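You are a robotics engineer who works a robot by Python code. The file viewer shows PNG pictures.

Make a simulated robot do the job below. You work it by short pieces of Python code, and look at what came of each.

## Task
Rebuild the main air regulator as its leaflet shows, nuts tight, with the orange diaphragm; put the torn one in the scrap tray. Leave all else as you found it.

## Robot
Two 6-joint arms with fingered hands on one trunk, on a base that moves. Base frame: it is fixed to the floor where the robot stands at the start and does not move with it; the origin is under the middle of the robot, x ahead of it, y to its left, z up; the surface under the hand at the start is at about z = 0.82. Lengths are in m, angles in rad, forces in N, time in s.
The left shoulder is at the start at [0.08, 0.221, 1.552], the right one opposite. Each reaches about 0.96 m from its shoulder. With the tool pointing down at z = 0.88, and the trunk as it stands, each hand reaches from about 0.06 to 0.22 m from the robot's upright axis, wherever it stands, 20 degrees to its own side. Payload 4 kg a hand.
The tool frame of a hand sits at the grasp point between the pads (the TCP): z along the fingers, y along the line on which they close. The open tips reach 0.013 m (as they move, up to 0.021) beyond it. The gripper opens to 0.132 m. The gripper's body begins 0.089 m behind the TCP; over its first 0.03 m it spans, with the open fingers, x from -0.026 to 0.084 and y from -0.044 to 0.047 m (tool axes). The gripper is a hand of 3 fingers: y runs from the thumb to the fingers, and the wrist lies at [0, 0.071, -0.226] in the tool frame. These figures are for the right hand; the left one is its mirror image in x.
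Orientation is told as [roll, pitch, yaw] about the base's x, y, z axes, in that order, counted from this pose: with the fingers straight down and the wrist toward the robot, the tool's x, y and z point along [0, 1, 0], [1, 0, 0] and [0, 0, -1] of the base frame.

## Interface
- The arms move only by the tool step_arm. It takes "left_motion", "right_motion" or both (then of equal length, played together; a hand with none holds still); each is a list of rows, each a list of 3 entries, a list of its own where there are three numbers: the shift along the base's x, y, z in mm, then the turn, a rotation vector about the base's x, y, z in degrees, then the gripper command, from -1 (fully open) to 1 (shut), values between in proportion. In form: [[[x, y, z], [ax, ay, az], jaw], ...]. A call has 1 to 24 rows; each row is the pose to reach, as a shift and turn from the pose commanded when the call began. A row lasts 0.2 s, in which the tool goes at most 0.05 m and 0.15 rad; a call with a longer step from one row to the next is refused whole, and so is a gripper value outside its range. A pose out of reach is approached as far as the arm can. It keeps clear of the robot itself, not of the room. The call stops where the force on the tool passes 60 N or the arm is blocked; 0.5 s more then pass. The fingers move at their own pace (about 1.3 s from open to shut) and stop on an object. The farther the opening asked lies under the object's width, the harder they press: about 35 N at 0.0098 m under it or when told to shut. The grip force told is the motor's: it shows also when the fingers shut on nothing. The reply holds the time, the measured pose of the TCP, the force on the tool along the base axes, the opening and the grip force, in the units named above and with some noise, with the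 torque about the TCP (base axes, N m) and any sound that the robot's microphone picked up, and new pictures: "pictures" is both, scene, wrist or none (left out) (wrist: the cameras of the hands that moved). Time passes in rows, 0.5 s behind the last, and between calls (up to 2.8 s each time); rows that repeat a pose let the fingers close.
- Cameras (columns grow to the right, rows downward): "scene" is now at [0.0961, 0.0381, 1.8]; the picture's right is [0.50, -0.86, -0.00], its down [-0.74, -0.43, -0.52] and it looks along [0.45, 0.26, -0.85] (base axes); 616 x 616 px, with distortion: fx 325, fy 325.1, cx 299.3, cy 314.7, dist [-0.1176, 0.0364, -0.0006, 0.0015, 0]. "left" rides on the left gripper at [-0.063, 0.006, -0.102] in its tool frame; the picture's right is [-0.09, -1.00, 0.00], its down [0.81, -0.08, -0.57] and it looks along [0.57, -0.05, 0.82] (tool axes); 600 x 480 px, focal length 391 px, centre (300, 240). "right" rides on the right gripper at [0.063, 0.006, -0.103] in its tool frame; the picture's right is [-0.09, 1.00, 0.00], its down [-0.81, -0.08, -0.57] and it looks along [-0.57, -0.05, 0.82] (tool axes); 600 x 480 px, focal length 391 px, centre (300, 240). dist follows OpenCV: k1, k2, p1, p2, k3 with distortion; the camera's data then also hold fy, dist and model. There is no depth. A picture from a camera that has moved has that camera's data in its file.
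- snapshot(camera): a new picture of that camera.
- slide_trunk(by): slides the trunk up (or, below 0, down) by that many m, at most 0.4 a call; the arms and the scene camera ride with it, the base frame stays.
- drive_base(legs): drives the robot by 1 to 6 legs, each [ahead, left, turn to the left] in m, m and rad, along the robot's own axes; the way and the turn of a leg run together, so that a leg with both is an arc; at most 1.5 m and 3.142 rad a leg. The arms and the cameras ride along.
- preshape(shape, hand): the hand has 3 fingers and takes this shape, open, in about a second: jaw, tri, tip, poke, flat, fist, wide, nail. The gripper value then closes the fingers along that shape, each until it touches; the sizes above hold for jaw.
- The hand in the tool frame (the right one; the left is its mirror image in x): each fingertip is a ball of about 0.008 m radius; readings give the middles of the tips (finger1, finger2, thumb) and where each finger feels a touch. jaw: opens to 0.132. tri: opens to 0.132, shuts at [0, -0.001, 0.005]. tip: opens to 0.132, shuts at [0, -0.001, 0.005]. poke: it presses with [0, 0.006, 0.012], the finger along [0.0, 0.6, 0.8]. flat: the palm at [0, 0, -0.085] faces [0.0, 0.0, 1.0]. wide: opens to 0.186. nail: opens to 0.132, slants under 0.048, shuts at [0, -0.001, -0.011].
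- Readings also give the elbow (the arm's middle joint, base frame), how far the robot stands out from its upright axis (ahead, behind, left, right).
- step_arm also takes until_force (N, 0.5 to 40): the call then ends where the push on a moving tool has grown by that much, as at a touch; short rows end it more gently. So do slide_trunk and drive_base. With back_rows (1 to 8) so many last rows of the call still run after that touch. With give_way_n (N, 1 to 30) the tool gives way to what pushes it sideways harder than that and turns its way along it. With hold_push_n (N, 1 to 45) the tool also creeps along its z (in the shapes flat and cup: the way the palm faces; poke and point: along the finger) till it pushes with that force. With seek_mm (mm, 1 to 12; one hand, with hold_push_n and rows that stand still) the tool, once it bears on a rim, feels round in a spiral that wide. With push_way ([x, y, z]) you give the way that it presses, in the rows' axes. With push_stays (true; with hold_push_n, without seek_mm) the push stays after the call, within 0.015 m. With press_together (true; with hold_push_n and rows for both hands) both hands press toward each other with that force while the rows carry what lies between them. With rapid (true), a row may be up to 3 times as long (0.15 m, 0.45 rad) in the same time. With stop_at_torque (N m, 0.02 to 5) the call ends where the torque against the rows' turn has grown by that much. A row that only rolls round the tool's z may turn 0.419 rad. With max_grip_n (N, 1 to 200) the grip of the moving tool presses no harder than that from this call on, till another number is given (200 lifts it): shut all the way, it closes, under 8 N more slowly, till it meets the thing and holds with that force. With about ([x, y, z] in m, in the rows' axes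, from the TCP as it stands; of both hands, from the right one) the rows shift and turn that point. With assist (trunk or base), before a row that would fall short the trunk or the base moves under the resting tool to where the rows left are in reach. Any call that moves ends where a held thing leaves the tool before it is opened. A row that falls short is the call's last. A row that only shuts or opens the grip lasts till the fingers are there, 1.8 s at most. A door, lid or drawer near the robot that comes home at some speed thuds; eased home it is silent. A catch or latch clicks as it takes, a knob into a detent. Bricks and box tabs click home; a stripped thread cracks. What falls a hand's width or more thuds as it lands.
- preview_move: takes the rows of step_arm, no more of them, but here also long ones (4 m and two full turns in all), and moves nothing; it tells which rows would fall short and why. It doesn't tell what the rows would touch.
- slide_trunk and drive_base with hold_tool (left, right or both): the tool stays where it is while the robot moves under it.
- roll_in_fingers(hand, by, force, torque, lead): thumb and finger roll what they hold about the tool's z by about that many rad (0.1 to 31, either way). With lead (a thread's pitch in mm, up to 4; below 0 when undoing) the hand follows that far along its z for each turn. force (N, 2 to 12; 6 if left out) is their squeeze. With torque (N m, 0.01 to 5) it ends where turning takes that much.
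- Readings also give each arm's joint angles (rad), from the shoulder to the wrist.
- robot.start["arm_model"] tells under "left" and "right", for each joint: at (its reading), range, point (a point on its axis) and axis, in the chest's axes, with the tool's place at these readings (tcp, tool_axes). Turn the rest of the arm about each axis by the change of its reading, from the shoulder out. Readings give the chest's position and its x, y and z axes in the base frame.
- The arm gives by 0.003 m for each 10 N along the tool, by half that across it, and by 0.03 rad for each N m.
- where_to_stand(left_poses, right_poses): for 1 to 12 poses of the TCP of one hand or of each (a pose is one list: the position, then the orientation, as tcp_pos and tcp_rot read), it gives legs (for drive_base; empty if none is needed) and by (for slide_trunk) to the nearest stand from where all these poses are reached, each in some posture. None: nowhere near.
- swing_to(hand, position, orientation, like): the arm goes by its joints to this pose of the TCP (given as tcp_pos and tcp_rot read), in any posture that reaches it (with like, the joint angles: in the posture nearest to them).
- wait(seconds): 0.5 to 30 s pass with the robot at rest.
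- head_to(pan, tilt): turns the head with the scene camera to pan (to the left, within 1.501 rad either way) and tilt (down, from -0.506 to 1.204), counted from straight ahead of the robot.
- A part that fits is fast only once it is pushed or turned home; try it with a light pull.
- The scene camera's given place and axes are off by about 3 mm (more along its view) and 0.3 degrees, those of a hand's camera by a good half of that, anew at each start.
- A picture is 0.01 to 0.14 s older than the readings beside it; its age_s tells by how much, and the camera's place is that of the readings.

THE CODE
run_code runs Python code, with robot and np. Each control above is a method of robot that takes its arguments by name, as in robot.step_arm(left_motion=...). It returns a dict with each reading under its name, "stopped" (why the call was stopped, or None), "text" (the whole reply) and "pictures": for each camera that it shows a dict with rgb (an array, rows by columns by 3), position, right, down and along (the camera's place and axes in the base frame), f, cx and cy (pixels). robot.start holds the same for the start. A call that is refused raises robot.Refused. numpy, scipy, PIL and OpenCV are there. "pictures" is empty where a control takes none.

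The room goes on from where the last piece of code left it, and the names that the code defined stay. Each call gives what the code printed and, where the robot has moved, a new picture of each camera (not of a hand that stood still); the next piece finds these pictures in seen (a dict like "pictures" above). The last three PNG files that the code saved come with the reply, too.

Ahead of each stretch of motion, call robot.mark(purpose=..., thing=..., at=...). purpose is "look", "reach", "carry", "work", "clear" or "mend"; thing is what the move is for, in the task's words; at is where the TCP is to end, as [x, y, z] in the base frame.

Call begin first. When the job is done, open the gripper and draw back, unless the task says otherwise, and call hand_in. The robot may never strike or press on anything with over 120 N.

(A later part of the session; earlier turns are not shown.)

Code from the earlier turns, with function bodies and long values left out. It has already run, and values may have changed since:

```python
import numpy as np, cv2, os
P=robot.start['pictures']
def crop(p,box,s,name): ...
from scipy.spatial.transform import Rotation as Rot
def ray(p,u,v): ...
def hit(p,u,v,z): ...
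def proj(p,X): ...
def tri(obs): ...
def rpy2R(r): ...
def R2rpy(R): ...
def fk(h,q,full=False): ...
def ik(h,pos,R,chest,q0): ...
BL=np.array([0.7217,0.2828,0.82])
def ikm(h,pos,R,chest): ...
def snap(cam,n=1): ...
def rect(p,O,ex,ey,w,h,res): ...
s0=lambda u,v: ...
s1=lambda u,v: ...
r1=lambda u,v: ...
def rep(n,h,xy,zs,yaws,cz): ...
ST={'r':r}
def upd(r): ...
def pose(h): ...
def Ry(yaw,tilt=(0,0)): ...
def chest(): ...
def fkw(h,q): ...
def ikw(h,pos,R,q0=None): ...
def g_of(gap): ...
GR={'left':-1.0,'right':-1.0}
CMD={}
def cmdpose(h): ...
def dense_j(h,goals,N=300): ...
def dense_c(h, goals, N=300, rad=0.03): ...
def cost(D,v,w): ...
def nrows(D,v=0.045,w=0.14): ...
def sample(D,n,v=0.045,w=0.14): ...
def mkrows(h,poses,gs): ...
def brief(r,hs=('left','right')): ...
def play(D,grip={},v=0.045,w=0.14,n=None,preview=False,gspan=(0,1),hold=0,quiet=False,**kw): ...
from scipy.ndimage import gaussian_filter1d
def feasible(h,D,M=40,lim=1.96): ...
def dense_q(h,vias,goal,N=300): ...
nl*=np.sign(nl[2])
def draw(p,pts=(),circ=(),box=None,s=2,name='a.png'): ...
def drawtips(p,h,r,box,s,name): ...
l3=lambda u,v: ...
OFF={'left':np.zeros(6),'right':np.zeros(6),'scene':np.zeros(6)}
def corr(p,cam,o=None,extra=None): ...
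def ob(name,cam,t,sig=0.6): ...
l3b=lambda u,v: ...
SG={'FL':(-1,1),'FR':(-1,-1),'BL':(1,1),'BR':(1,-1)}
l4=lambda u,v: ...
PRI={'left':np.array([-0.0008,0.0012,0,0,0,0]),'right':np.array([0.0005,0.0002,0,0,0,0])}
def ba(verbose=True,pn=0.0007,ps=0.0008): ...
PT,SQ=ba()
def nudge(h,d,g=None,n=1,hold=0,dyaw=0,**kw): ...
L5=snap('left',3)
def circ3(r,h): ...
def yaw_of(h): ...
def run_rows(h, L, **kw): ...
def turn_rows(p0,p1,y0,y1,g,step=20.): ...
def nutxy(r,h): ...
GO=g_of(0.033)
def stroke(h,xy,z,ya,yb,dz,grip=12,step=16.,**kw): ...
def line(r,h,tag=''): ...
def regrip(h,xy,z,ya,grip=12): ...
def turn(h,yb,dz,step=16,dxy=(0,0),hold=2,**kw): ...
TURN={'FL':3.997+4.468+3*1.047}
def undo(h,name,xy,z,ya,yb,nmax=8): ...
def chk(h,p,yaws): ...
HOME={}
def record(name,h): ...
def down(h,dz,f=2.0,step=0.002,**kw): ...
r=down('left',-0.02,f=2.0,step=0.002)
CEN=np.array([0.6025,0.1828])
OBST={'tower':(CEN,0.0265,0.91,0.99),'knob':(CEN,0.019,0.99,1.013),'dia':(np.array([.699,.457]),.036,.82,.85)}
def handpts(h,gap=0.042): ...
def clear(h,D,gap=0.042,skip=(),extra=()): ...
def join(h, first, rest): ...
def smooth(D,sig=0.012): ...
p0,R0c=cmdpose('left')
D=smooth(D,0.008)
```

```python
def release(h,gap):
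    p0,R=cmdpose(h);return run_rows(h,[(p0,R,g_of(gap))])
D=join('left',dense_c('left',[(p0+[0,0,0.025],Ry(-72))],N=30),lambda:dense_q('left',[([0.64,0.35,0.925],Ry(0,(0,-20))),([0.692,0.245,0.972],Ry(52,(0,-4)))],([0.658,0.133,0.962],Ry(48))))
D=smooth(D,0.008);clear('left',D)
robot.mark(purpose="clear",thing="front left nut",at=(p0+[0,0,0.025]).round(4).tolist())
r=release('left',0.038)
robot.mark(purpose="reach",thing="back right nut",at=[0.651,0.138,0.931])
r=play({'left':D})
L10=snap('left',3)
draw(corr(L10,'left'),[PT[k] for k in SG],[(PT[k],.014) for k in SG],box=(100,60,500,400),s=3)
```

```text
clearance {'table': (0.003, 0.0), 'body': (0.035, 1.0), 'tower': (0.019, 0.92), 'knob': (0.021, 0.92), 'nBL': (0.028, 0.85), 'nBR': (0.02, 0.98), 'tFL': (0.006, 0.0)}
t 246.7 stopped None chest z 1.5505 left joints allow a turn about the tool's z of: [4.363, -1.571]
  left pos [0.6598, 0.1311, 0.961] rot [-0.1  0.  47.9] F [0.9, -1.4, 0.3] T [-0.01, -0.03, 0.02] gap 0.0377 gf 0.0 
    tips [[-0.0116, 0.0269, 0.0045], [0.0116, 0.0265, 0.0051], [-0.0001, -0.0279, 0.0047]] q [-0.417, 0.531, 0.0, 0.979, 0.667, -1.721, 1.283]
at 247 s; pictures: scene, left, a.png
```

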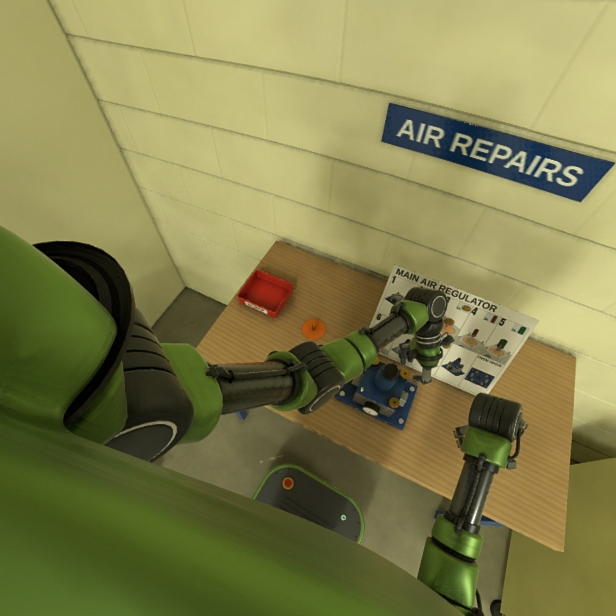

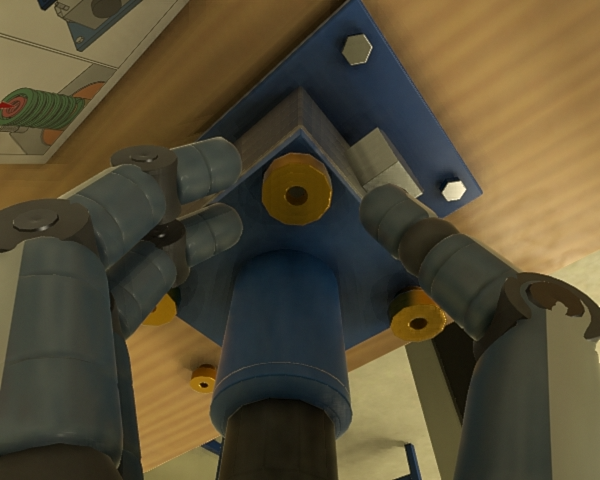

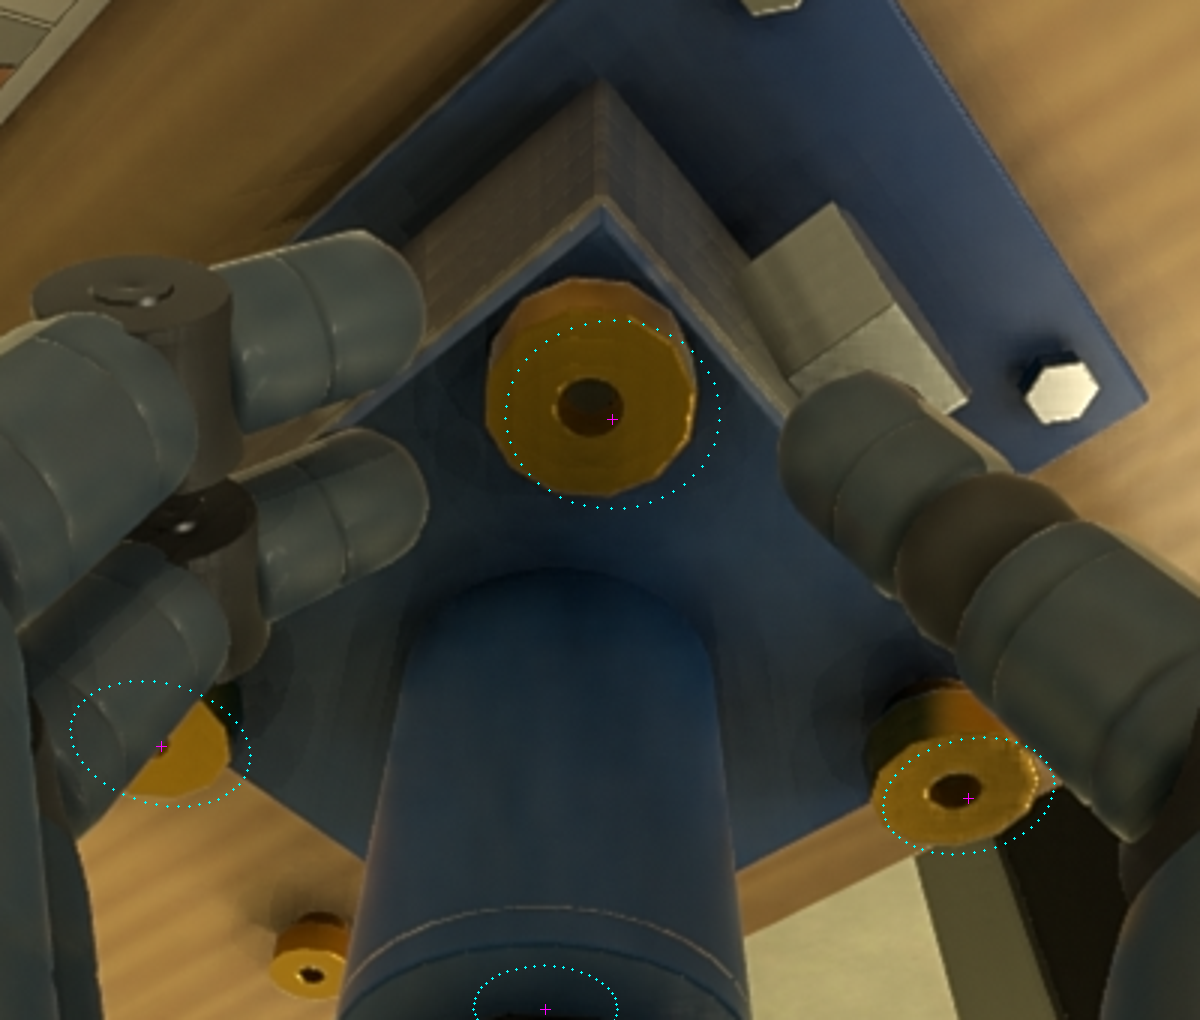

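```python
def camtool(p,r,h):
    pos,R=np.array(r[h+'_tcp_pos']),rpy2R(r[h+'_tcp_rot']);return np.r_[R.T@(p['position']-pos),R.T@p['right'],R.T@p['along']]
for p_,r_ in [(P['left'],robot.start),(HOME['FL_off']['pic'],HOME['FL_off']['r']),(HOME['FL_tab']['pic'],HOME['FL_tab']['r']),(L10,r)]: print(camtool(p_,r_,'left'))
print(camtool(P['right'],robot.start,'right'))
l10=lambda u,v:(L10,100+u/3-.333,60+v/3-.333)
ob('BR','left',l10(590,407));ob('FR','left',l10(956,791));ob('boltFR','left',l10(1061,393));ob('boltBR','left',(L10,357,49))
ob('FL','left',(L5,150+601/4-.375,100+428/4-.375))
PRI['left'][0]=0.0
PT,SQ=ba(pn=0.001,ps=0.0004)
pos,R=pose('left');print('nut in tool',R.T@(hit(corr(L10,'left'),*l10(590,407)[1:],PT['BR'][2])-pos),'cmd',CMD['left'][0],'meas',pos)
```

```text
[-0.0629  0.0072 -0.1019 -0.0933 -0.9956 -0.0013  0.573  -0.0547  0.8177]
[-0.0634  0.0053 -0.1024 -0.0916 -0.9958  0.0008  0.573  -0.052   0.8179]
[-0.0618  0.0066 -0.1019 -0.0915 -0.9958  0.0002  0.5739 -0.0526  0.8173]
[-0.064   0.006  -0.1022 -0.0917 -0.9957  0.0004  0.5733 -0.0524  0.8177]
[ 0.0631  0.0053 -0.1029 -0.0942  0.9956 -0.0014 -0.5732 -0.053   0.8177]
centre,z,half,rot [0.6034 0.1824 0.9304 0.0467 0.0494] sd [0.0005 0.0005 0.001  0.0002 0.0029] cost 22.384403261224122 max res 2.128203489827267
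FL [0.5545 0.2267 0.9304]
FR [0.5591 0.1335 0.9304]
BL [0.6477 0.2313 0.9304]
BR [0.6523 0.1381 0.9304]
boltBL [0.6542 0.2805 0.8364]
boltBR [0.6627 0.0907 0.8374]
boltFL [0.5419 0.2744 0.8473]
boltFR [0.554  0.0852 0.8384]
knob [0.6035 0.1821 1.0121]
left [-0.0005  0.0012 -0.0007 -0.0014  0.0026  0.0019]
right [ 0.0004 -0.0002  0.      0.0007  0.0028  0.003 ]
scene [ 0.0012 -0.0035  0.0024  0.0044 -0.0019  0.0017]
[[ 0.1 -0.4  0.1  0.7 -0.3  0.3]
 [ 1.5 -1.4  0.1  1.2  1.6  1.6]
 [ 0.4  0.1 -0.1 -0.3  0.4 -0.2]
 [-1.1  1.   0.2 -0.9 -0.1  2.1]
 [-0.8 -0.5 -0.9 -0.1  0.8 -1.7]
 [ 0.4  0.4  0.5  0.  -0.2  0.4]
 [ 0.1 -0.1 -0.   0.1  0.1  0. ]]
nut in tool [0.0098 0.0007 0.0306] cmd [0.658 0.133 0.962] meas [0.6598 0.1311 0.961 ]
at 247 s; pictures: none, as the robot has not moved
```

```python
XY={'FL':np.array([0.5538,0.2284]),'BR':np.array([0.6503,0.1391])}
D=dense_c('left',[(np.r_[XY['BR'],0.945],Ry(30)),(np.r_[XY['BR'],0.9302],Ry(17))],rad=0.01);clear('left',D,skip=['nBR'],gap=.036)
r=play({'left':D},v=0.02,quiet=True,grip={'left':g_of(0.036)})
robot.mark(purpose="work",thing="back right nut",at=[0.652,0.138,0.936])
p0,R0c=cmdpose('left');r=run_rows('left',[(p0,R0c,1.0)]*3,max_grip_n=20);line(r,'left','grip')
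L11=snap('left',2);crop(L11,(150,100,470,340),4,'a.png')
if np.linalg.norm(circ3(r,'left')[0]-[0,.0013])<0.004:
    for y in [20,23,26,30,35,42]:
        r=turn('left',y,0.0,hold=1)
```

```text
clearance {'body': (0.004, 0.99), 'tower': (0.017, 0.98), 'knob': (0.021, 0.97), 'nFR': (0.034, 0.99)}
grip t250.6  pos [0.652, 0.137, 0.9293] err [ 1.7 -2.1 -0.9] rot [-0.1  0.  17. ] Fm [0.05, 0.0, 0.06] T [0.04, -0.04, 0.01] gf 14.3 nut [0.6528 0.1389] c [1.6 1.4] rad 19.3
turn t251.6  pos [0.652, 0.1372, 0.9293] err [ 1.7 -1.9 -0.9] rot [ 0.2  0.1 19.8] Fm None T [0.02, -0.01, -0.06] gf 20.5 nut [0.6523 0.1389] c [1.4 0.9] rad 18.8
turn t252.3  pos [0.652, 0.1372, 0.9292] err [ 1.7 -1.9 -1. ] rot [ 0.2  0.  22.5] Fm None T [0.01, -0.03, -0.03] gf 20.2 nut [0.6522 0.1389] c [1.4 0.9] rad 18.8
turn t253.2  pos [0.6511, 0.1383, 0.9289] err [ 0.8 -0.8 -1.3] rot [ 0.2  0.  25.8] Fm None T [0.03, 0.0, -0.05] gf 19.7 nut [0.6512 0.14  ] c [1.4 0.9] rad 18.8
turn t253.9  pos [0.6512, 0.1382, 0.9288] err [ 0.9 -0.9 -1.4] rot [ 0.3  0.1 29.9] Fm None T [0.0, -0.05, -0.01] gf 20.0 nut [0.6512 0.1399] c [1.4 0.9] rad 18.8
turn t254.6  pos [0.6511, 0.1381, 0.9287] err [ 0.8 -1.  -1.5] rot [ 0.2 -0.1 34.9] Fm None T [0.03, -0.05, -0.02] gf 19.9 nut [0.651  0.1398] c [1.4 0.9] rad 18.8
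turn t255.4  pos [0.6512, 0.1381, 0.9289] err [ 0.9 -1.  -1.3] rot [-0.1  0.  41.5] Fm None T [0.04, -0.05, -0.07] gf 20.3 nut [0.6509 0.1397] c [1.4 0.9] rad 18.8
at 255 s; pictures: scene, left, a.png
```

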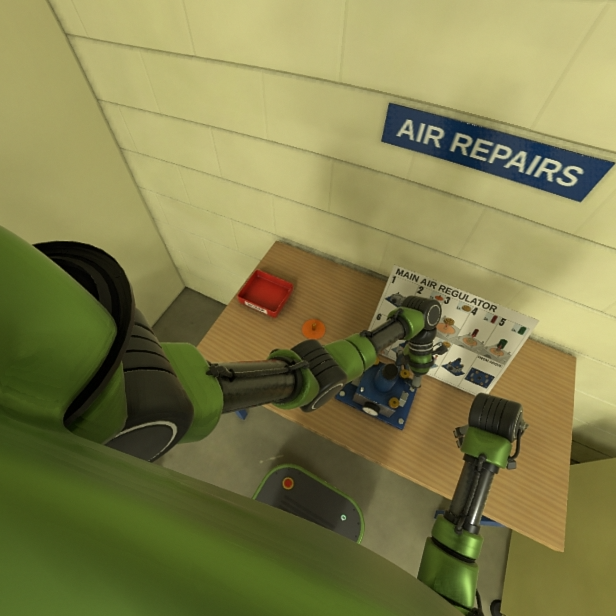

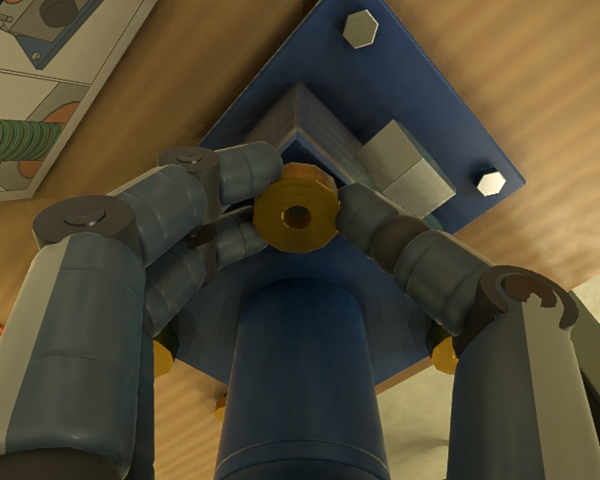

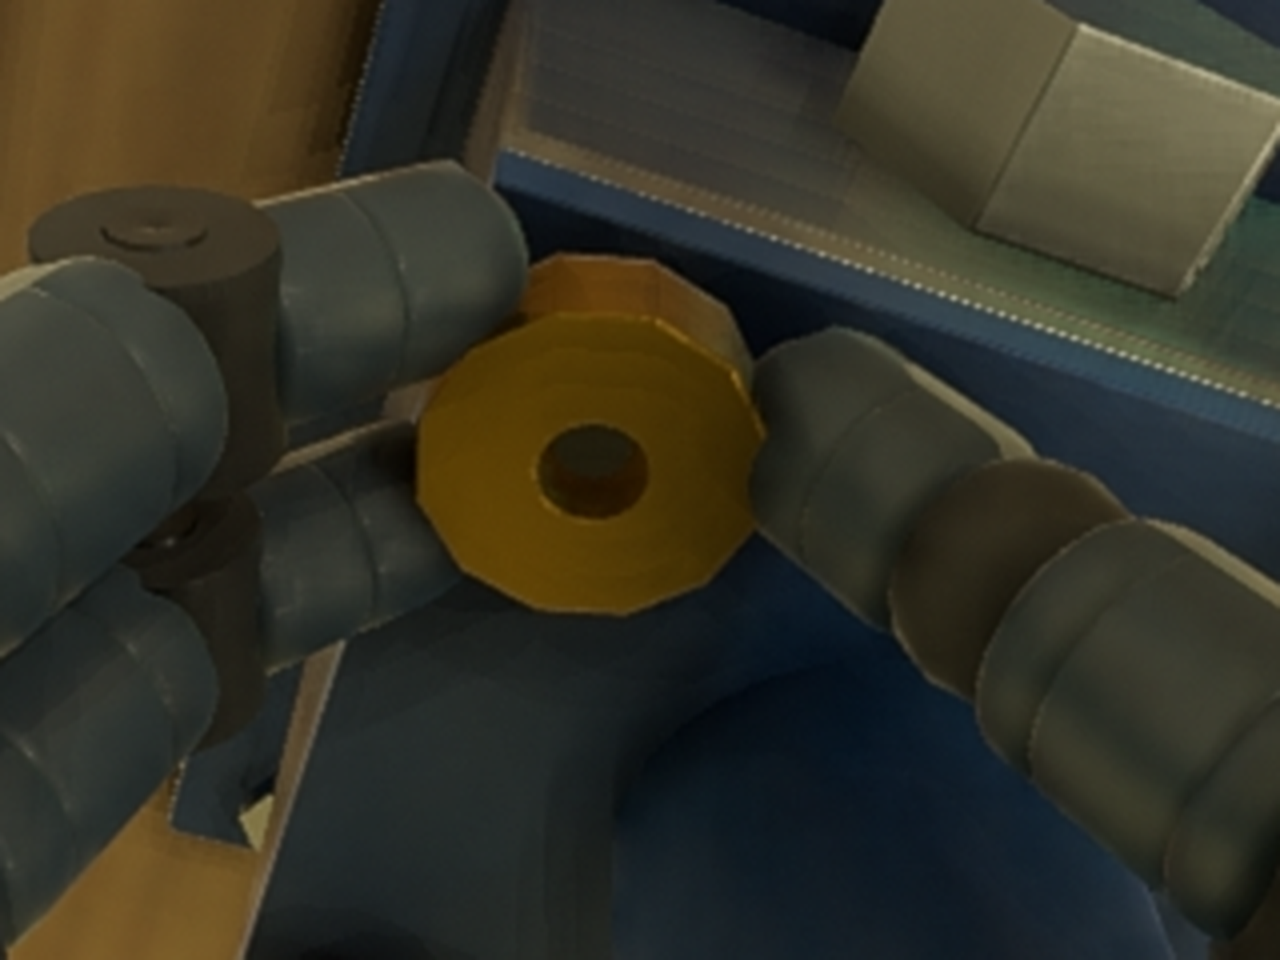

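```python
def fstroke(h,xy,z,ya,yb,dz,grip=12,hold=1,go=None,**kw):
    go=GO if go is None else go
    p0,R0_=cmdpose(h);y0=yaw_of(h);y0+=360*round((ya-y0)/360);pa=np.r_[xy,z];pb=pa+[0,0,dz];L=[]
    if GR[h]>go+0.05: L.append((p0,R0_,go))
    L+=turn_rows(p0,pa,y0,ya,go,step=17)+[(pa,Ry(ya),go),(pa,Ry(ya),1.0)]
    L+=turn_rows(pa,pb,ya,yb,1.0,step=17)+[(pb,Ry(yb),1.0)]*hold
    r=run_rows(h,L,max_grip_n=grip,**kw);line(r,h,'str');return r
def undo2(h,name,z0,ya,yb,nmax,pull_from=22.5):
    for i in range(nmax):
        z=z0+0.00125*TURN[name]/6.283;a=np.radians(yb-ya);pull=TURN[name]+a>pull_from
        r=fstroke(h,XY[name],z,ya,yb,0.0028 if pull else 0.0003,hold=3 if pull else 1);TURN[name]+=a
        if r['stopped']: print('STOP');return False
        c,rad=circ3(r,h)
        if np.linalg.norm(c-[0,.0013])>0.005 or not 0.017<rad<0.022: print('odd grip');return False
        if pull and r[h+'_mean force'][2]>-1.6: print('light pull after',TURN[name]);return True
    return False
r=turn('left',72,0.0002,hold=1);TURN['BR']=np.radians(55)
XY['BR']=np.array([0.6505,0.1398])
free=undo2('left','BR',0.9302,10,72,11);print(free,TURN)
L12=snap('left',2);crop(L12,(150,100,470,340),4,'a.png')
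```

```text
turn t256.5  pos [0.6521, 0.1372, 0.929] err [ 1.8 -1.9 -1.4] rot [ 0.3  0.1 72.1] Fm None T [0.08, 0.0, -0.02] gf 19.8 nut [0.651  0.1385] c [1.4 0.9] rad 18.8
str t261.3  pos [0.6515, 0.1372, 0.9288] err [ 1.  -2.6 -1.9] rot [ 0.3  0.1 71.8] Fm None T [0.05, 0.0, -0.04] gf 12.7 nut [0.6521 0.1375] c [-0.5  0.5] rad 20.2
str t265.8  pos [0.6519, 0.1377, 0.9293] err [ 1.4 -2.1 -1.6] rot [ 0.2  0.2 71.9] Fm None T [0.04, -0.01, -0.03] gf 11.6 nut [0.6536 0.1377] c [-1.6  0.5] rad 19.6
str t270.2  pos [0.651, 0.1371, 0.9307] err [ 0.5 -2.7 -0.4] rot [ 0.2  0.3 71.8] Fm None T [0.0, -0.02, -0.02] gf 11.9 nut [0.6514 0.1381] c [-0.1  1.1] rad 19.1
str t275.1  pos [0.65, 0.1386, 0.9302] err [-0.5 -1.2 -1.1] rot [ 0.2 -0.1 72. ] Fm None T [-0.01, 0.02, 0.01] gf 11.5 nut [0.6495 0.1395] c [0.8 0.6] rad 19.9
str t279.8  pos [0.6507, 0.1393, 0.9302] err [ 0.2 -0.5 -1.4] rot [ 0.3  0.1 72.3] Fm None T [0.05, -0.01, -0.04] gf 12.2 nut [0.6532 0.1391] c [-2.5  0.6] rad 20.0
str t284.2  pos [0.6507, 0.1389, 0.9301] err [ 0.2 -0.9 -1.7] rot [ 0.1  0.3 72.2] Fm None T [0.03, -0.02, -0.02] gf 12.2 nut [0.6517 0.1398] c [-0.7  1.2] rad 19.3
str t288.7  pos [0.6503, 0.1388, 0.9303] err [-0.2 -1.  -1.7] rot [ 0.3  0.1 72.1] Fm None T [0.01, -0.02, -0.02] gf 12.3 nut [0.6509 0.1395] c [-0.4  0.9] rad 19.7
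str t293.4  pos [0.6511, 0.1372, 0.9295] err [ 0.6 -2.6 -2.7] rot [-0.1  0.2 72. ] Fm None T [-0.01, 0.01, -0.02] gf 12.2 nut [0.6516 0.1379] c [-0.2  0.8] rad 19.6
str t297.8  pos [0.6507, 0.1386, 0.9309] err [ 0.2 -1.2 -1.5] rot [ 0.2  0.3 71.9] Fm None T [0.01, -0.02, -0.01] gf 12.5 nut [0.6514 0.1386] c [-0.7  0.2] rad 19.0
str t302.3  pos [0.6524, 0.1365, 0.9313] err [ 1.9 -3.3 -1.3] rot [ 0.3  0.4 71.8] Fm None T [-0.03, -0.02, -0.04] gf 11.7 nut [0.653  0.1375] c [-0.3  1.2] rad 19.0
str t307.1  pos [0.6506, 0.1387, 0.9311] err [ 0.1 -1.1 -1.7] rot [ 0.2  0.2 71.8] Fm None T [-0.01, -0.02, -0.02] gf 8.0 nut [0.6508 0.1383] c [-0.4 -0.3] rad 19.6
False {'FL': np.float64(26.26676571675236), 'BR': np.float64(12.86307658719821)}
at 307 s; pictures: scene, left, a.png
```

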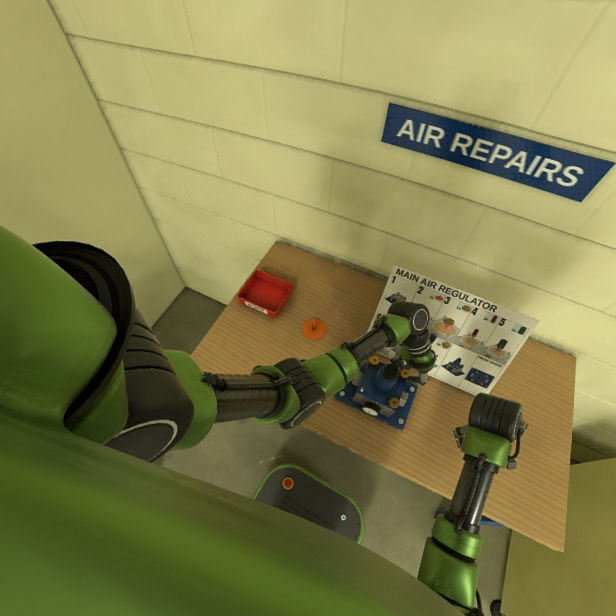

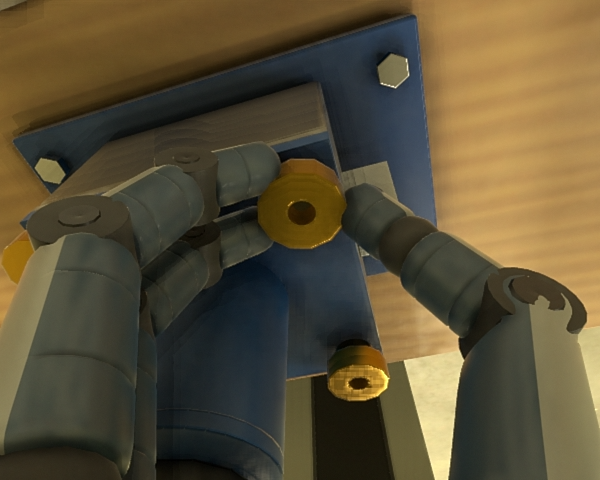

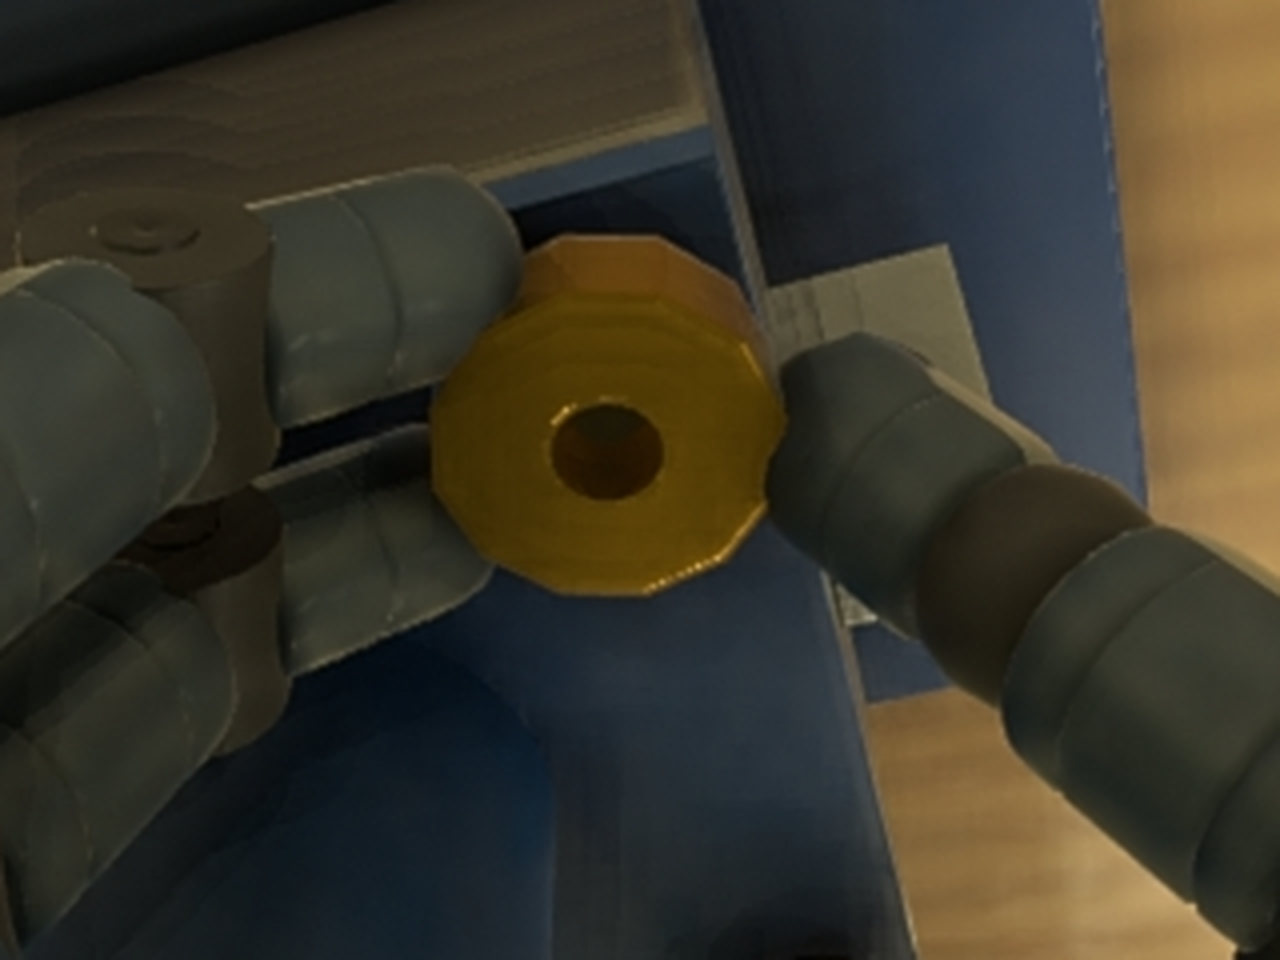

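```python
free=undo2('left','BR',0.9302,10,72,15,pull_from=22.0);print(free,TURN)
L12=snap('left',2);crop(L12,(150,100,470,340),4,'a.png')
```

```text
str t311.6  pos [0.6502, 0.1382, 0.9307] err [-0.3 -1.6 -2.4] rot [ 0.1  0.2 71.8] Fm None T [0.04, -0.01, -0.04] gf 11.9 nut [0.6517 0.138 ] c [-1.4  0.3] rad 19.7
str t316.2  pos [0.6524, 0.1374, 0.9326] err [ 1.9 -2.4 -0.7] rot [ 0.   0.3 71.9] Fm None T [0.02, 0.04, -0.05] gf 12.0 nut [0.6538 0.1372] c [-1.4  0.2] rad 19.6
str t320.6  pos [0.652, 0.1373, 0.9321] err [ 1.5 -2.5 -1.4] rot [ 0.1  0.5 71.7] Fm None T [-0.01, 0.01, -0.03] gf 11.8 nut [0.6525 0.1375] c [-0.4  0.4] rad 19.7
str t325.0  pos [0.6501, 0.1373, 0.932] err [-0.4 -2.5 -1.7] rot [ 0.3  0.2 71.8] Fm None T [0.0, -0.03, -0.02] gf 12.4 nut [0.6509 0.1376] c [-0.7  0.5] rad 19.8
str t329.5  pos [0.6522, 0.1379, 0.9317] err [ 1.7 -1.9 -2.2] rot [ 0.1  0.2 71.7] Fm None T [0.03, -0.03, -0.02] gf 11.7 nut [0.6533 0.1384] c [-0.9  0.8] rad 19.2
str t334.3  pos [0.6521, 0.1378, 0.9318] err [ 1.6 -2.  -2.3] rot [ 0.   0.2 72.2] Fm None T [0.0, -0.02, -0.04] gf 12.3 nut [0.6512 0.1388] c [1.2 0.7] rad 19.0
str t339.0  pos [0.6515, 0.1398, 0.9324] err [ 1.  0. -2.] rot [ 0.1  0.  71.8] Fm None T [0.02, 0.0, -0.01] gf 9.1 nut [0.651  0.1405] c [0.7 0.5] rad 18.8
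str t343.4  pos [0.6514, 0.139, 0.9319] err [ 0.9 -0.8 -2.7] rot [ 0.   0.2 72. ] Fm None T [-0.03, -0.01, 0.02] gf 12.0 nut [0.6511 0.1395] c [0.4 0.4] rad 18.7
str t347.9  pos [0.6509, 0.1383, 0.934] err [ 0.4 -1.5 -3.3] rot [ 0.2  0.3 72.1] Fm [0.69, -3.16, -6.65] T [0.03, -0.03, -0.01] gf 12.4 nut [0.6521 0.1388] c [-1.   0.9] rad 19.9
str t353.5  pos [0.6519, 0.1375, 0.9345] err [ 1.4 -2.3 -3. ] rot [ 0.1  0.2 71.9] Fm [2.44, -4.93, -6.25] T [0.03, -0.02, -0.03] gf 12.5 nut [0.6533 0.1387] c [-1.   1.6] rad 19.3
str t358.9  pos [0.65, 0.1389, 0.9333] err [-0.5 -0.9 -4.4] rot [ 0.3  0.3 72. ] Fm [1.48, -3.88, -6.96] T [-0.02, 0.02, -0.01] gf 11.6 nut [0.6503 0.1393] c [-0.2  0.5] rad 19.5
str t364.8  pos [0.6508, 0.1384, 0.9336] err [ 0.3 -1.4 -4.3] rot [ 0.1  0.1 72. ] Fm [1.95, -1.62, -5.41] T [0.03, 0.03, -0.07] gf 12.3 nut [0.65   0.1381] c [ 0.7 -0.5] rad 19.8
str t369.7  pos [0.6506, 0.1372, 0.9334] err [ 0.1 -2.6 -4.7] rot [ 0.3  0.2 72.1] Fm [-0.14, -3.98, -6.35] T [0.0, 0.01, -0.03] gf 12.1 nut [0.6515 0.1375] c [-0.8  0.6] rad 19.9
str t375.5  pos [0.6511, 0.1384, 0.9367] err [ 0.6 -1.4 -1.7] rot [ 0.   0.4 71.8] Fm [0.43, -2.69, -1.07] T [-0.04, 0.02, 0.0] gf 11.6 nut [0.6507 0.1396] c [0.8 1. ] rad 19.6
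light pull after 28.01253449450899
True {'FL': np.float64(26.26676571675236), 'BR': np.float64(28.01253449450899)}
at 376 s; pictures: scene, left, a.png
```

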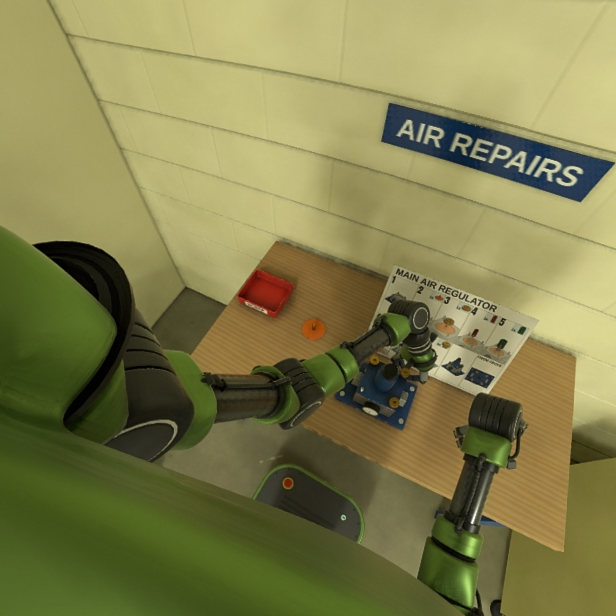

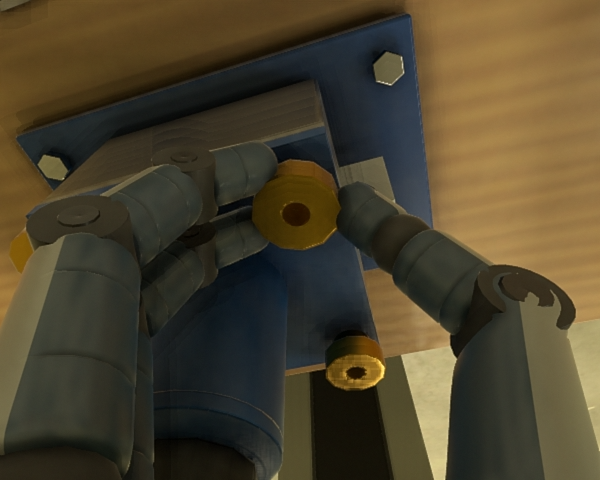

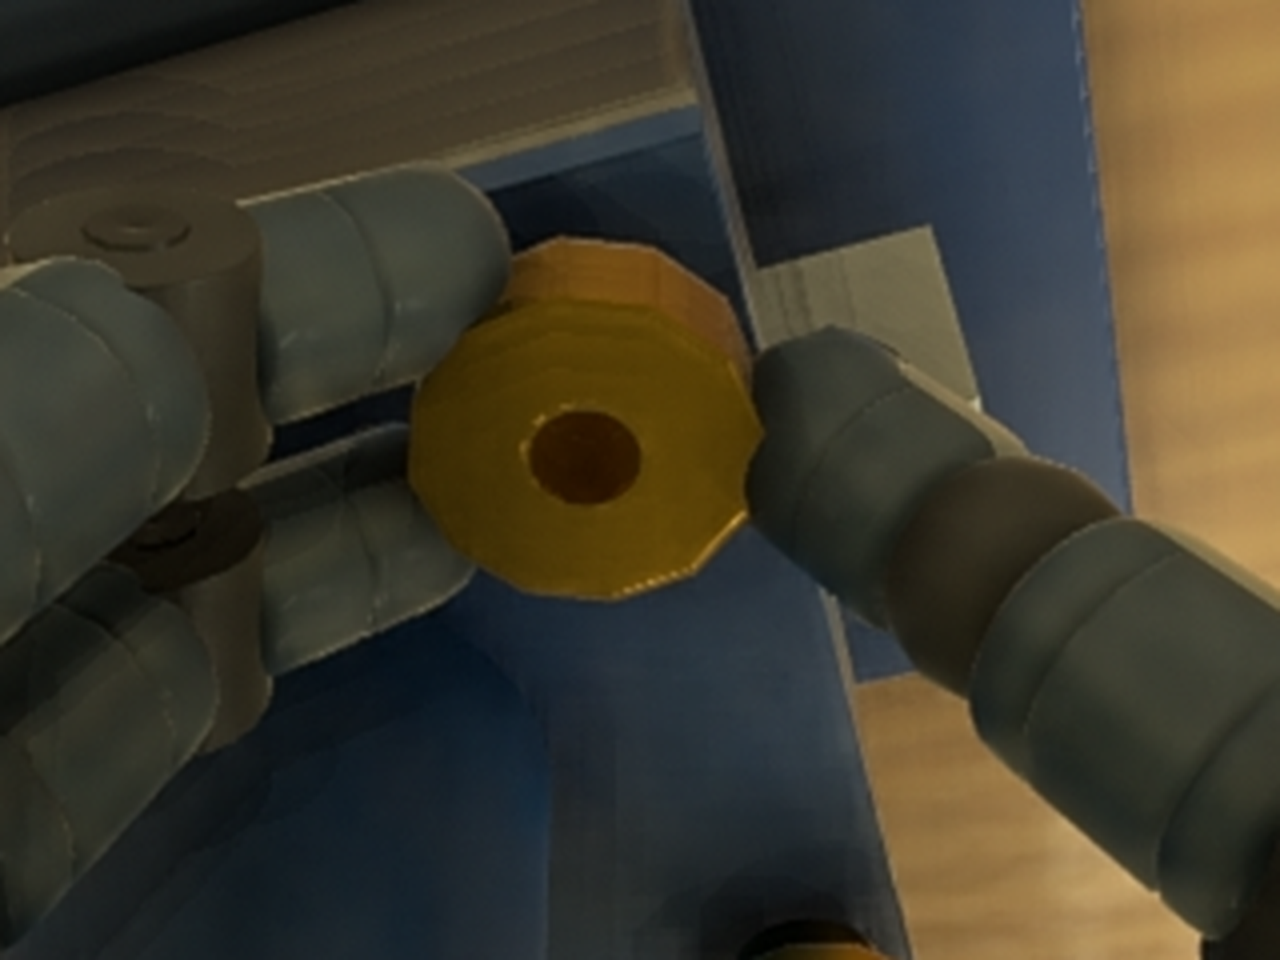

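```python
record('BR_off','left');OBST['nBR']=(PT['BR'][:2],.004,.91,.926)
robot.mark(purpose="carry",thing="back right nut",at=[0.56,0.36,0.838])
r=down('left',0.014,f=5,step=0.005)
if not r['stopped']:
    DL=dense_c('left',[([0.675,0.145,0.968],Ry(74)),([0.68,0.24,0.972],Ry(85)),([0.60,0.345,0.94],Ry(97)),([0.56,0.36,0.885],Ry(100)),([0.56,0.36,0.848],Ry(100))],rad=0.04)
    clear('left',DL,gap=0.025,extra=[(0,0,.008,.016)])
    CMD.pop('right',None)
    DR=dense_c('right',[([0.535,0.06,0.995],Ry(134)),([0.552,0.127,0.962],Ry(140))],rad=0.04);clear('right',DR)
    r=play({'left':DL,'right':DR},v=0.035,grip={'right':g_of(0.038)})
    r=down('left',-0.018,f=2.0,step=0.002)
    R13=snap('right',3)
    draw(corr(R13,'right'),[PT[k] for k in SG],[(PT[k],.014) for k in SG],box=(100,60,500,400),s=3)
```

```text
t 376.6 stopped None chest z 1.5524 left_touch: [[-0.0073, 0.0121, 0.0052], [0.0065, 0.0132, 0.0042], [0.0013, -0.0109, 0.0041]] left joints allow a turn about the tool's z of: [4.712, -1.222]
  left pos [0.6506, 0.1394, 0.951] rot [-0.1  0.  71.8] F [0.1, 0.2, -0.7] T [0.0, 0.01, -0.01] gap 0.0183 gf 12.1 
    tips [[-0.0114, 0.0164, 0.0047], [0.0122, 0.017, 0.0046], [-0.0007, -0.0185, 0.0041]] q [-0.401, 0.394, 0.0, 1.162, 0.7, -1.503, 1.623]
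clearance {'table': (0.006, 0.99), 'body': (0.015, 0.0), 'tower': (0.01, 0.0), 'knob': (0.015, 0.0), 'nBL': (0.016, 0.37), 'nBR': (0.002, 0.0), 'tFL': (0.023, 0.99)}
clearance {'body': (0.036, 0.99), 'tower': (0.036, 0.99), 'nFR': (0.021, 0.99)}
t 380.6 stopped None chest z 1.5511 left_touch: [[-0.0083, 0.0113, 0.0048], [0.0075, 0.0123, 0.0049], [0.0015, -0.0118, 0.0035]] left joints allow a turn about the tool's z of: [1.745, -1.047] right joints allow a turn about the tool's z of: [0.698, -0.873]
  left pos [0.5613, 0.3577, 0.8474] rot [  0.1   0.1 100.1] F [0.0, 0.2, -1.1] T [0.01, 0.0, -0.03] gap 0.019 gf 11.6 
    tips [[-0.0114, 0.0164, 0.0047], [0.0126, 0.0157, 0.005], [-0.0007, -0.0185, 0.0041]] q [0.045, -0.028, 0.0, 1.407, 0.716, -1.34, 1.545]
  right pos [0.5508, 0.1249, 0.9603] rot [  0.5   0.1 140.3] F [-0.1, 0.3, -0.6] T [0.0, -0.03, 0.01] gap 0.0391 gf 0.0 
    tips [[0.0118, 0.0266, 0.005], [-0.012, 0.027, 0.006], [-0.0003, -0.0288, 0.0047]] q [-0.586, -0.042, 0.0, 1.758, -0.67, -1.503, -1.888]
t 382.6 stopped stopped in row 8 (left hand): the force on the tool changed by as much as was asked; the commanded pose now lies on the row's line, as far along as the tool got chest z 1.5511 left_touch: [[-0.0086, 0.0119, 0.0046], [0.0066, 0.0132, 0.0058], [0.0014, -0.0121, 0.0044]] left joints allow a turn about the tool's z of: [4.887, -1.047] stopped in row 8 (left hand): the force on the tool changed by as much as was asked; the commanded pose now lies on the row's line, as far along as the tool got
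  left pos [0.5611, 0.3586, 0.8351] rot [  0.2   0.1 100.1] F [0.4, 0.9, 0.1] T [-0.01, 0.0, -0.02] gap 0.0192 gf 11.7 
    tips [[-0.0114, 0.0164, 0.0047], [0.0126, 0.0157, 0.005], [-0.0007, -0.0185, 0.0041]] q [0.047, -0.016, 0.0, 1.361, 0.721, -1.316, 1.52]
at 383 s; pictures: scene, right, left, a.png
```

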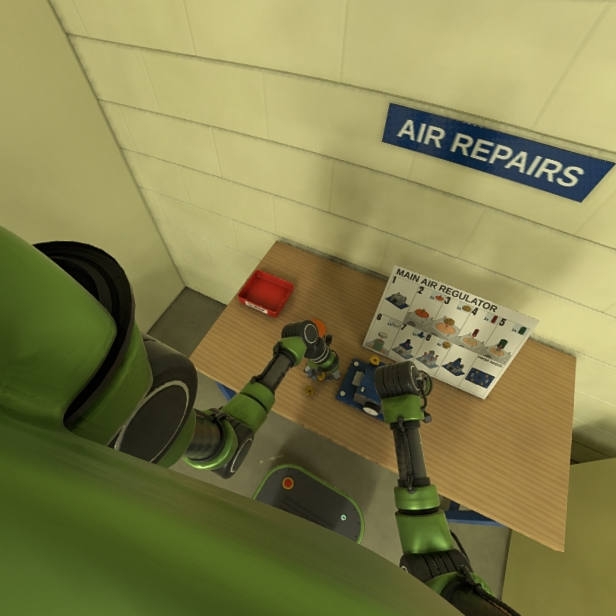

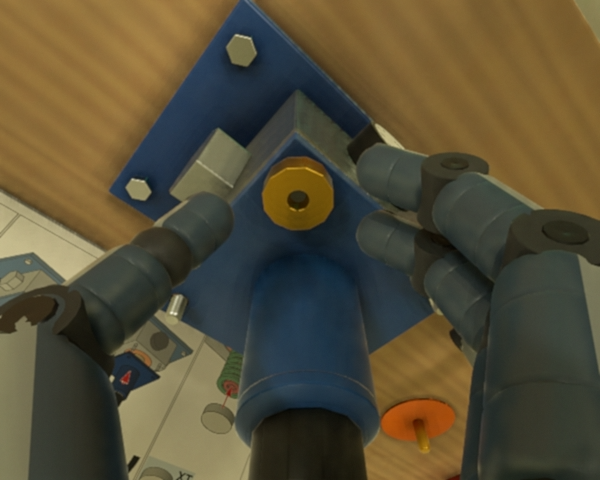

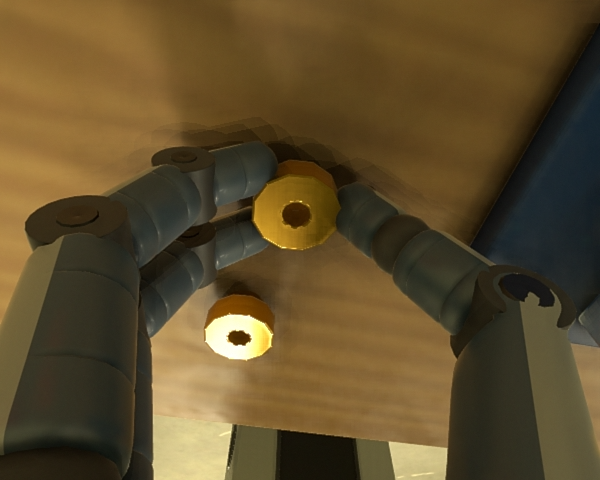

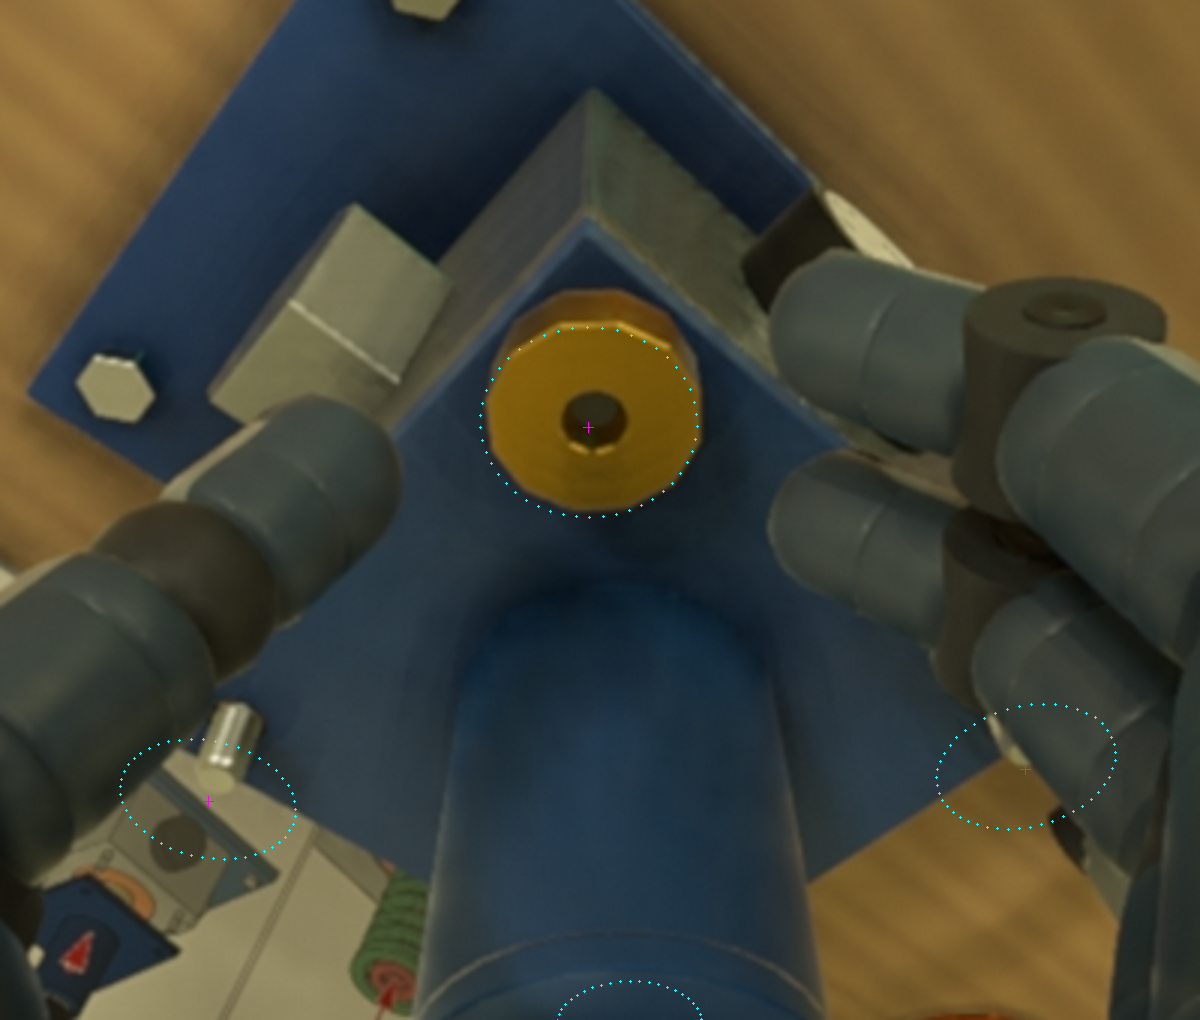

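```python
record('BR_tab','left');OBST['tBR']=(np.array([.561,.359]),.014,.82,.838)
r13=lambda u,v:(R13,100+u/3-.333,60+v/3-.333)
ob('FR','right',r13(594,419));ob('boltBR','right',r13(116,389));ob('boltFR','right',(R13,240.5,51))
PT,SQ=ba(pn=0.001,ps=0.0004,verbose=False);print(SQ,PT['FR'],PT['BL'],OFF)
pos,R=pose('right');X=hit(corr(R13,'right'),*r13(594,419)[1:],0.9304);print('nut',X,'in tool',R.T@(X-pos),'cmd',CMD['right'][0],'meas',pos)
print('dia stem',hit(corr(R13,'right'),419,420,0.823))
p0,_=cmdpose('left')
DL=dense_c('left',[(p0+[0,0,0.04],Ry(100)),([0.62,0.30,0.955],Ry(112)),([0.654,0.238,0.962],Ry(120))],rad=0.04);clear('left',DL,gap=.038)
def prev(goal):
    rows={}
    for h,L in goal.items(): rows[h+'_motion']=mkrows(h,L,[GR[h]]*len(L))
    print(robot.preview_move(**rows)['text'])
a=np.r_[PT['BL'][:2],.93];b=np.r_[PT['FR'][:2],.93]
prev({'left':[(a+[0,0.05,.04],Ry(100)),(a,Ry(94)),(a,Ry(122)),(a,Ry(150)),(a,Ry(150))],'right':[(b,Ry(140)),(b,Ry(115)),(b,Ry(146)),(b,Ry(177)),(b,Ry(150))]})
clear('left',[(a,Ry(y)) for y in np.linspace(94,150,30)],gap=.033,skip=['nBL']);clear('right',[(b,Ry(y)) for y in np.linspace(115,177,31)],gap=.033,skip=['nFR'])
```

```text
[0.6032 0.1824 0.9302 0.0467 0.0494] [0.5589 0.1334 0.9302] [0.6475 0.2313 0.9302] {'left': array([-0.0005,  0.0011, -0.0007, -0.0015,  0.0026,  0.0019]), 'right': array([ 0.0004, -0.    ,  0.0002,  0.001 ,  0.0024,  0.0027]), 'scene': array([ 0.0011, -0.0036,  0.0019,  0.0043, -0.002 ,  0.0022])}
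nut [0.5579 0.1332 0.9304] in tool [-0.011  -0.0001  0.0303] cmd [0.552 0.127 0.962] meas [0.5509 0.125  0.9608]
dia stem [0.702  0.4623 0.823 ]
clearance {'table': (0.001, 0.0), 'body': (0.032, 0.81), 'tower': (0.034, 0.93), 'knob': (0.037, 0.84), 'nBL': (0.014, 0.8), 'tFL': (0.024, 0.05), 'tBR': (0.004, 0.0)}
every row is in reach
left fingertips at the last pose, as now bent (base frame): [[0.639, 0.25, 0.926], [0.627, 0.23, 0.926], [0.663, 0.223, 0.927]]
right fingertips at the last pose, as now bent (base frame): [[0.529, 0.136, 0.925], [0.541, 0.156, 0.925], [0.583, 0.118, 0.926]]
clearance {'body': (0.003, 0.5), 'tower': (0.008, 0.0), 'knob': (0.016, 0.0)}
clearance {'body': (0.003, 0.0), 'tower': (0.01, 0.0), 'knob': (0.015, 0.0)}
at 383 s; pictures: scene
```

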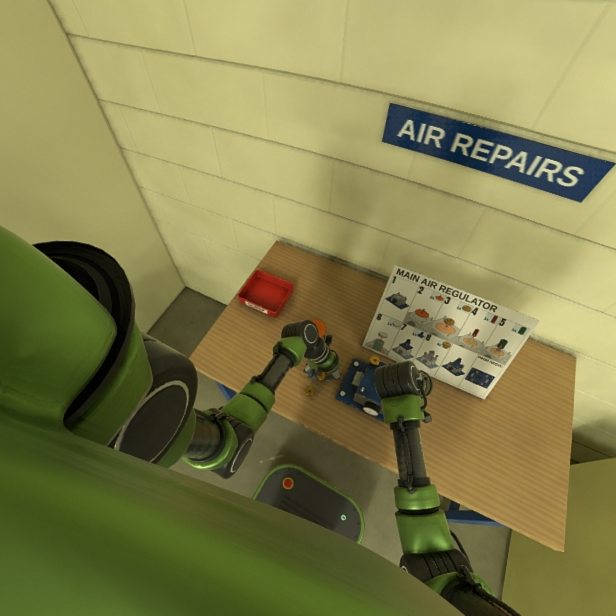

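```python
tR=CMD['right'][0]+R@np.array([-0.011,-0.0012,0.0308]);XY['FR']=tR[:2];Z0={'FR':tR[2],'BR':0.9302};print(tR)
robot.mark(purpose="clear",thing="back right nut",at=(p0+[0,0,0.04]).round(4).tolist())
r=release('left',0.038)
robot.mark(purpose="reach",thing="back left and front right nuts",at=[0.6475,0.2313,0.93])
DL=dense_c('left',[(p0+[0,0,0.04],Ry(100)),([0.615,0.31,0.955],Ry(105)),([0.654,0.236,0.96],Ry(108))],rad=0.04);clear('left',DL,gap=.038)
DR=dense_c('right',[(tR+[0,0,0.016],Ry(126)),(tR,Ry(116))],rad=0.01)
r=play({'left':DL,'right':DR},v=0.035,grip={'right':g_of(0.035)})
L14=snap('left',3);R14=snap('right',3)
draw(corr(L14,'left'),[PT[k] for k in SG],[(PT[k],.014) for k in SG],box=(100,60,500,400),s=3)
draw(corr(R14,'right'),[PT[k] for k in SG],[(PT[k],.014) for k in SG],box=(150,100,470,340),s=4,name='b.png')
```

```text
[0.5598 0.1345 0.9311]
clearance {'table': (0.001, 0.0), 'body': (0.032, 0.85), 'tower': (0.026, 0.95), 'knob': (0.029, 0.91), 'nBL': (0.014, 0.85), 'tFL': (0.024, 0.05), 'tBR': (0.004, 0.0)}
t 386.2 stopped None chest z 1.5511 left joints allow a turn about the tool's z of: [1.222, -0.698] right joints allow a turn about the tool's z of: [0.524, -1.396]
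  left pos [0.653, 0.235, 0.9606] rot [ -0.3  -0.1 107.8] F [0.2, -0.4, -1.2] T [0.03, -0.01, 0.0] gap 0.0373 gf 0.2 
    tips [[-0.0115, 0.0268, 0.0044], [0.0119, 0.0271, 0.0054], [0.0003, -0.028, 0.0032]] q [-0.248, 0.187, 0.0, 1.485, 0.597, -1.302, 2.073]
  right pos [0.5593, 0.1327, 0.9312] rot [  0.5   0.1 116.1] F [-0.4, 0.0, -0.1] T [0.02, 0.02, -0.03] gap 0.0349 gf 0.1 
    tips [[0.0116, 0.026, 0.0053], [-0.0124, 0.0255, 0.0051], [0.0, -0.0259, 0.0037]] q [-0.597, 0.066, 0.0, 1.548, -0.696, -1.702, -1.497]
at 386 s; pictures: scene, right, left, a.png, b.png
```

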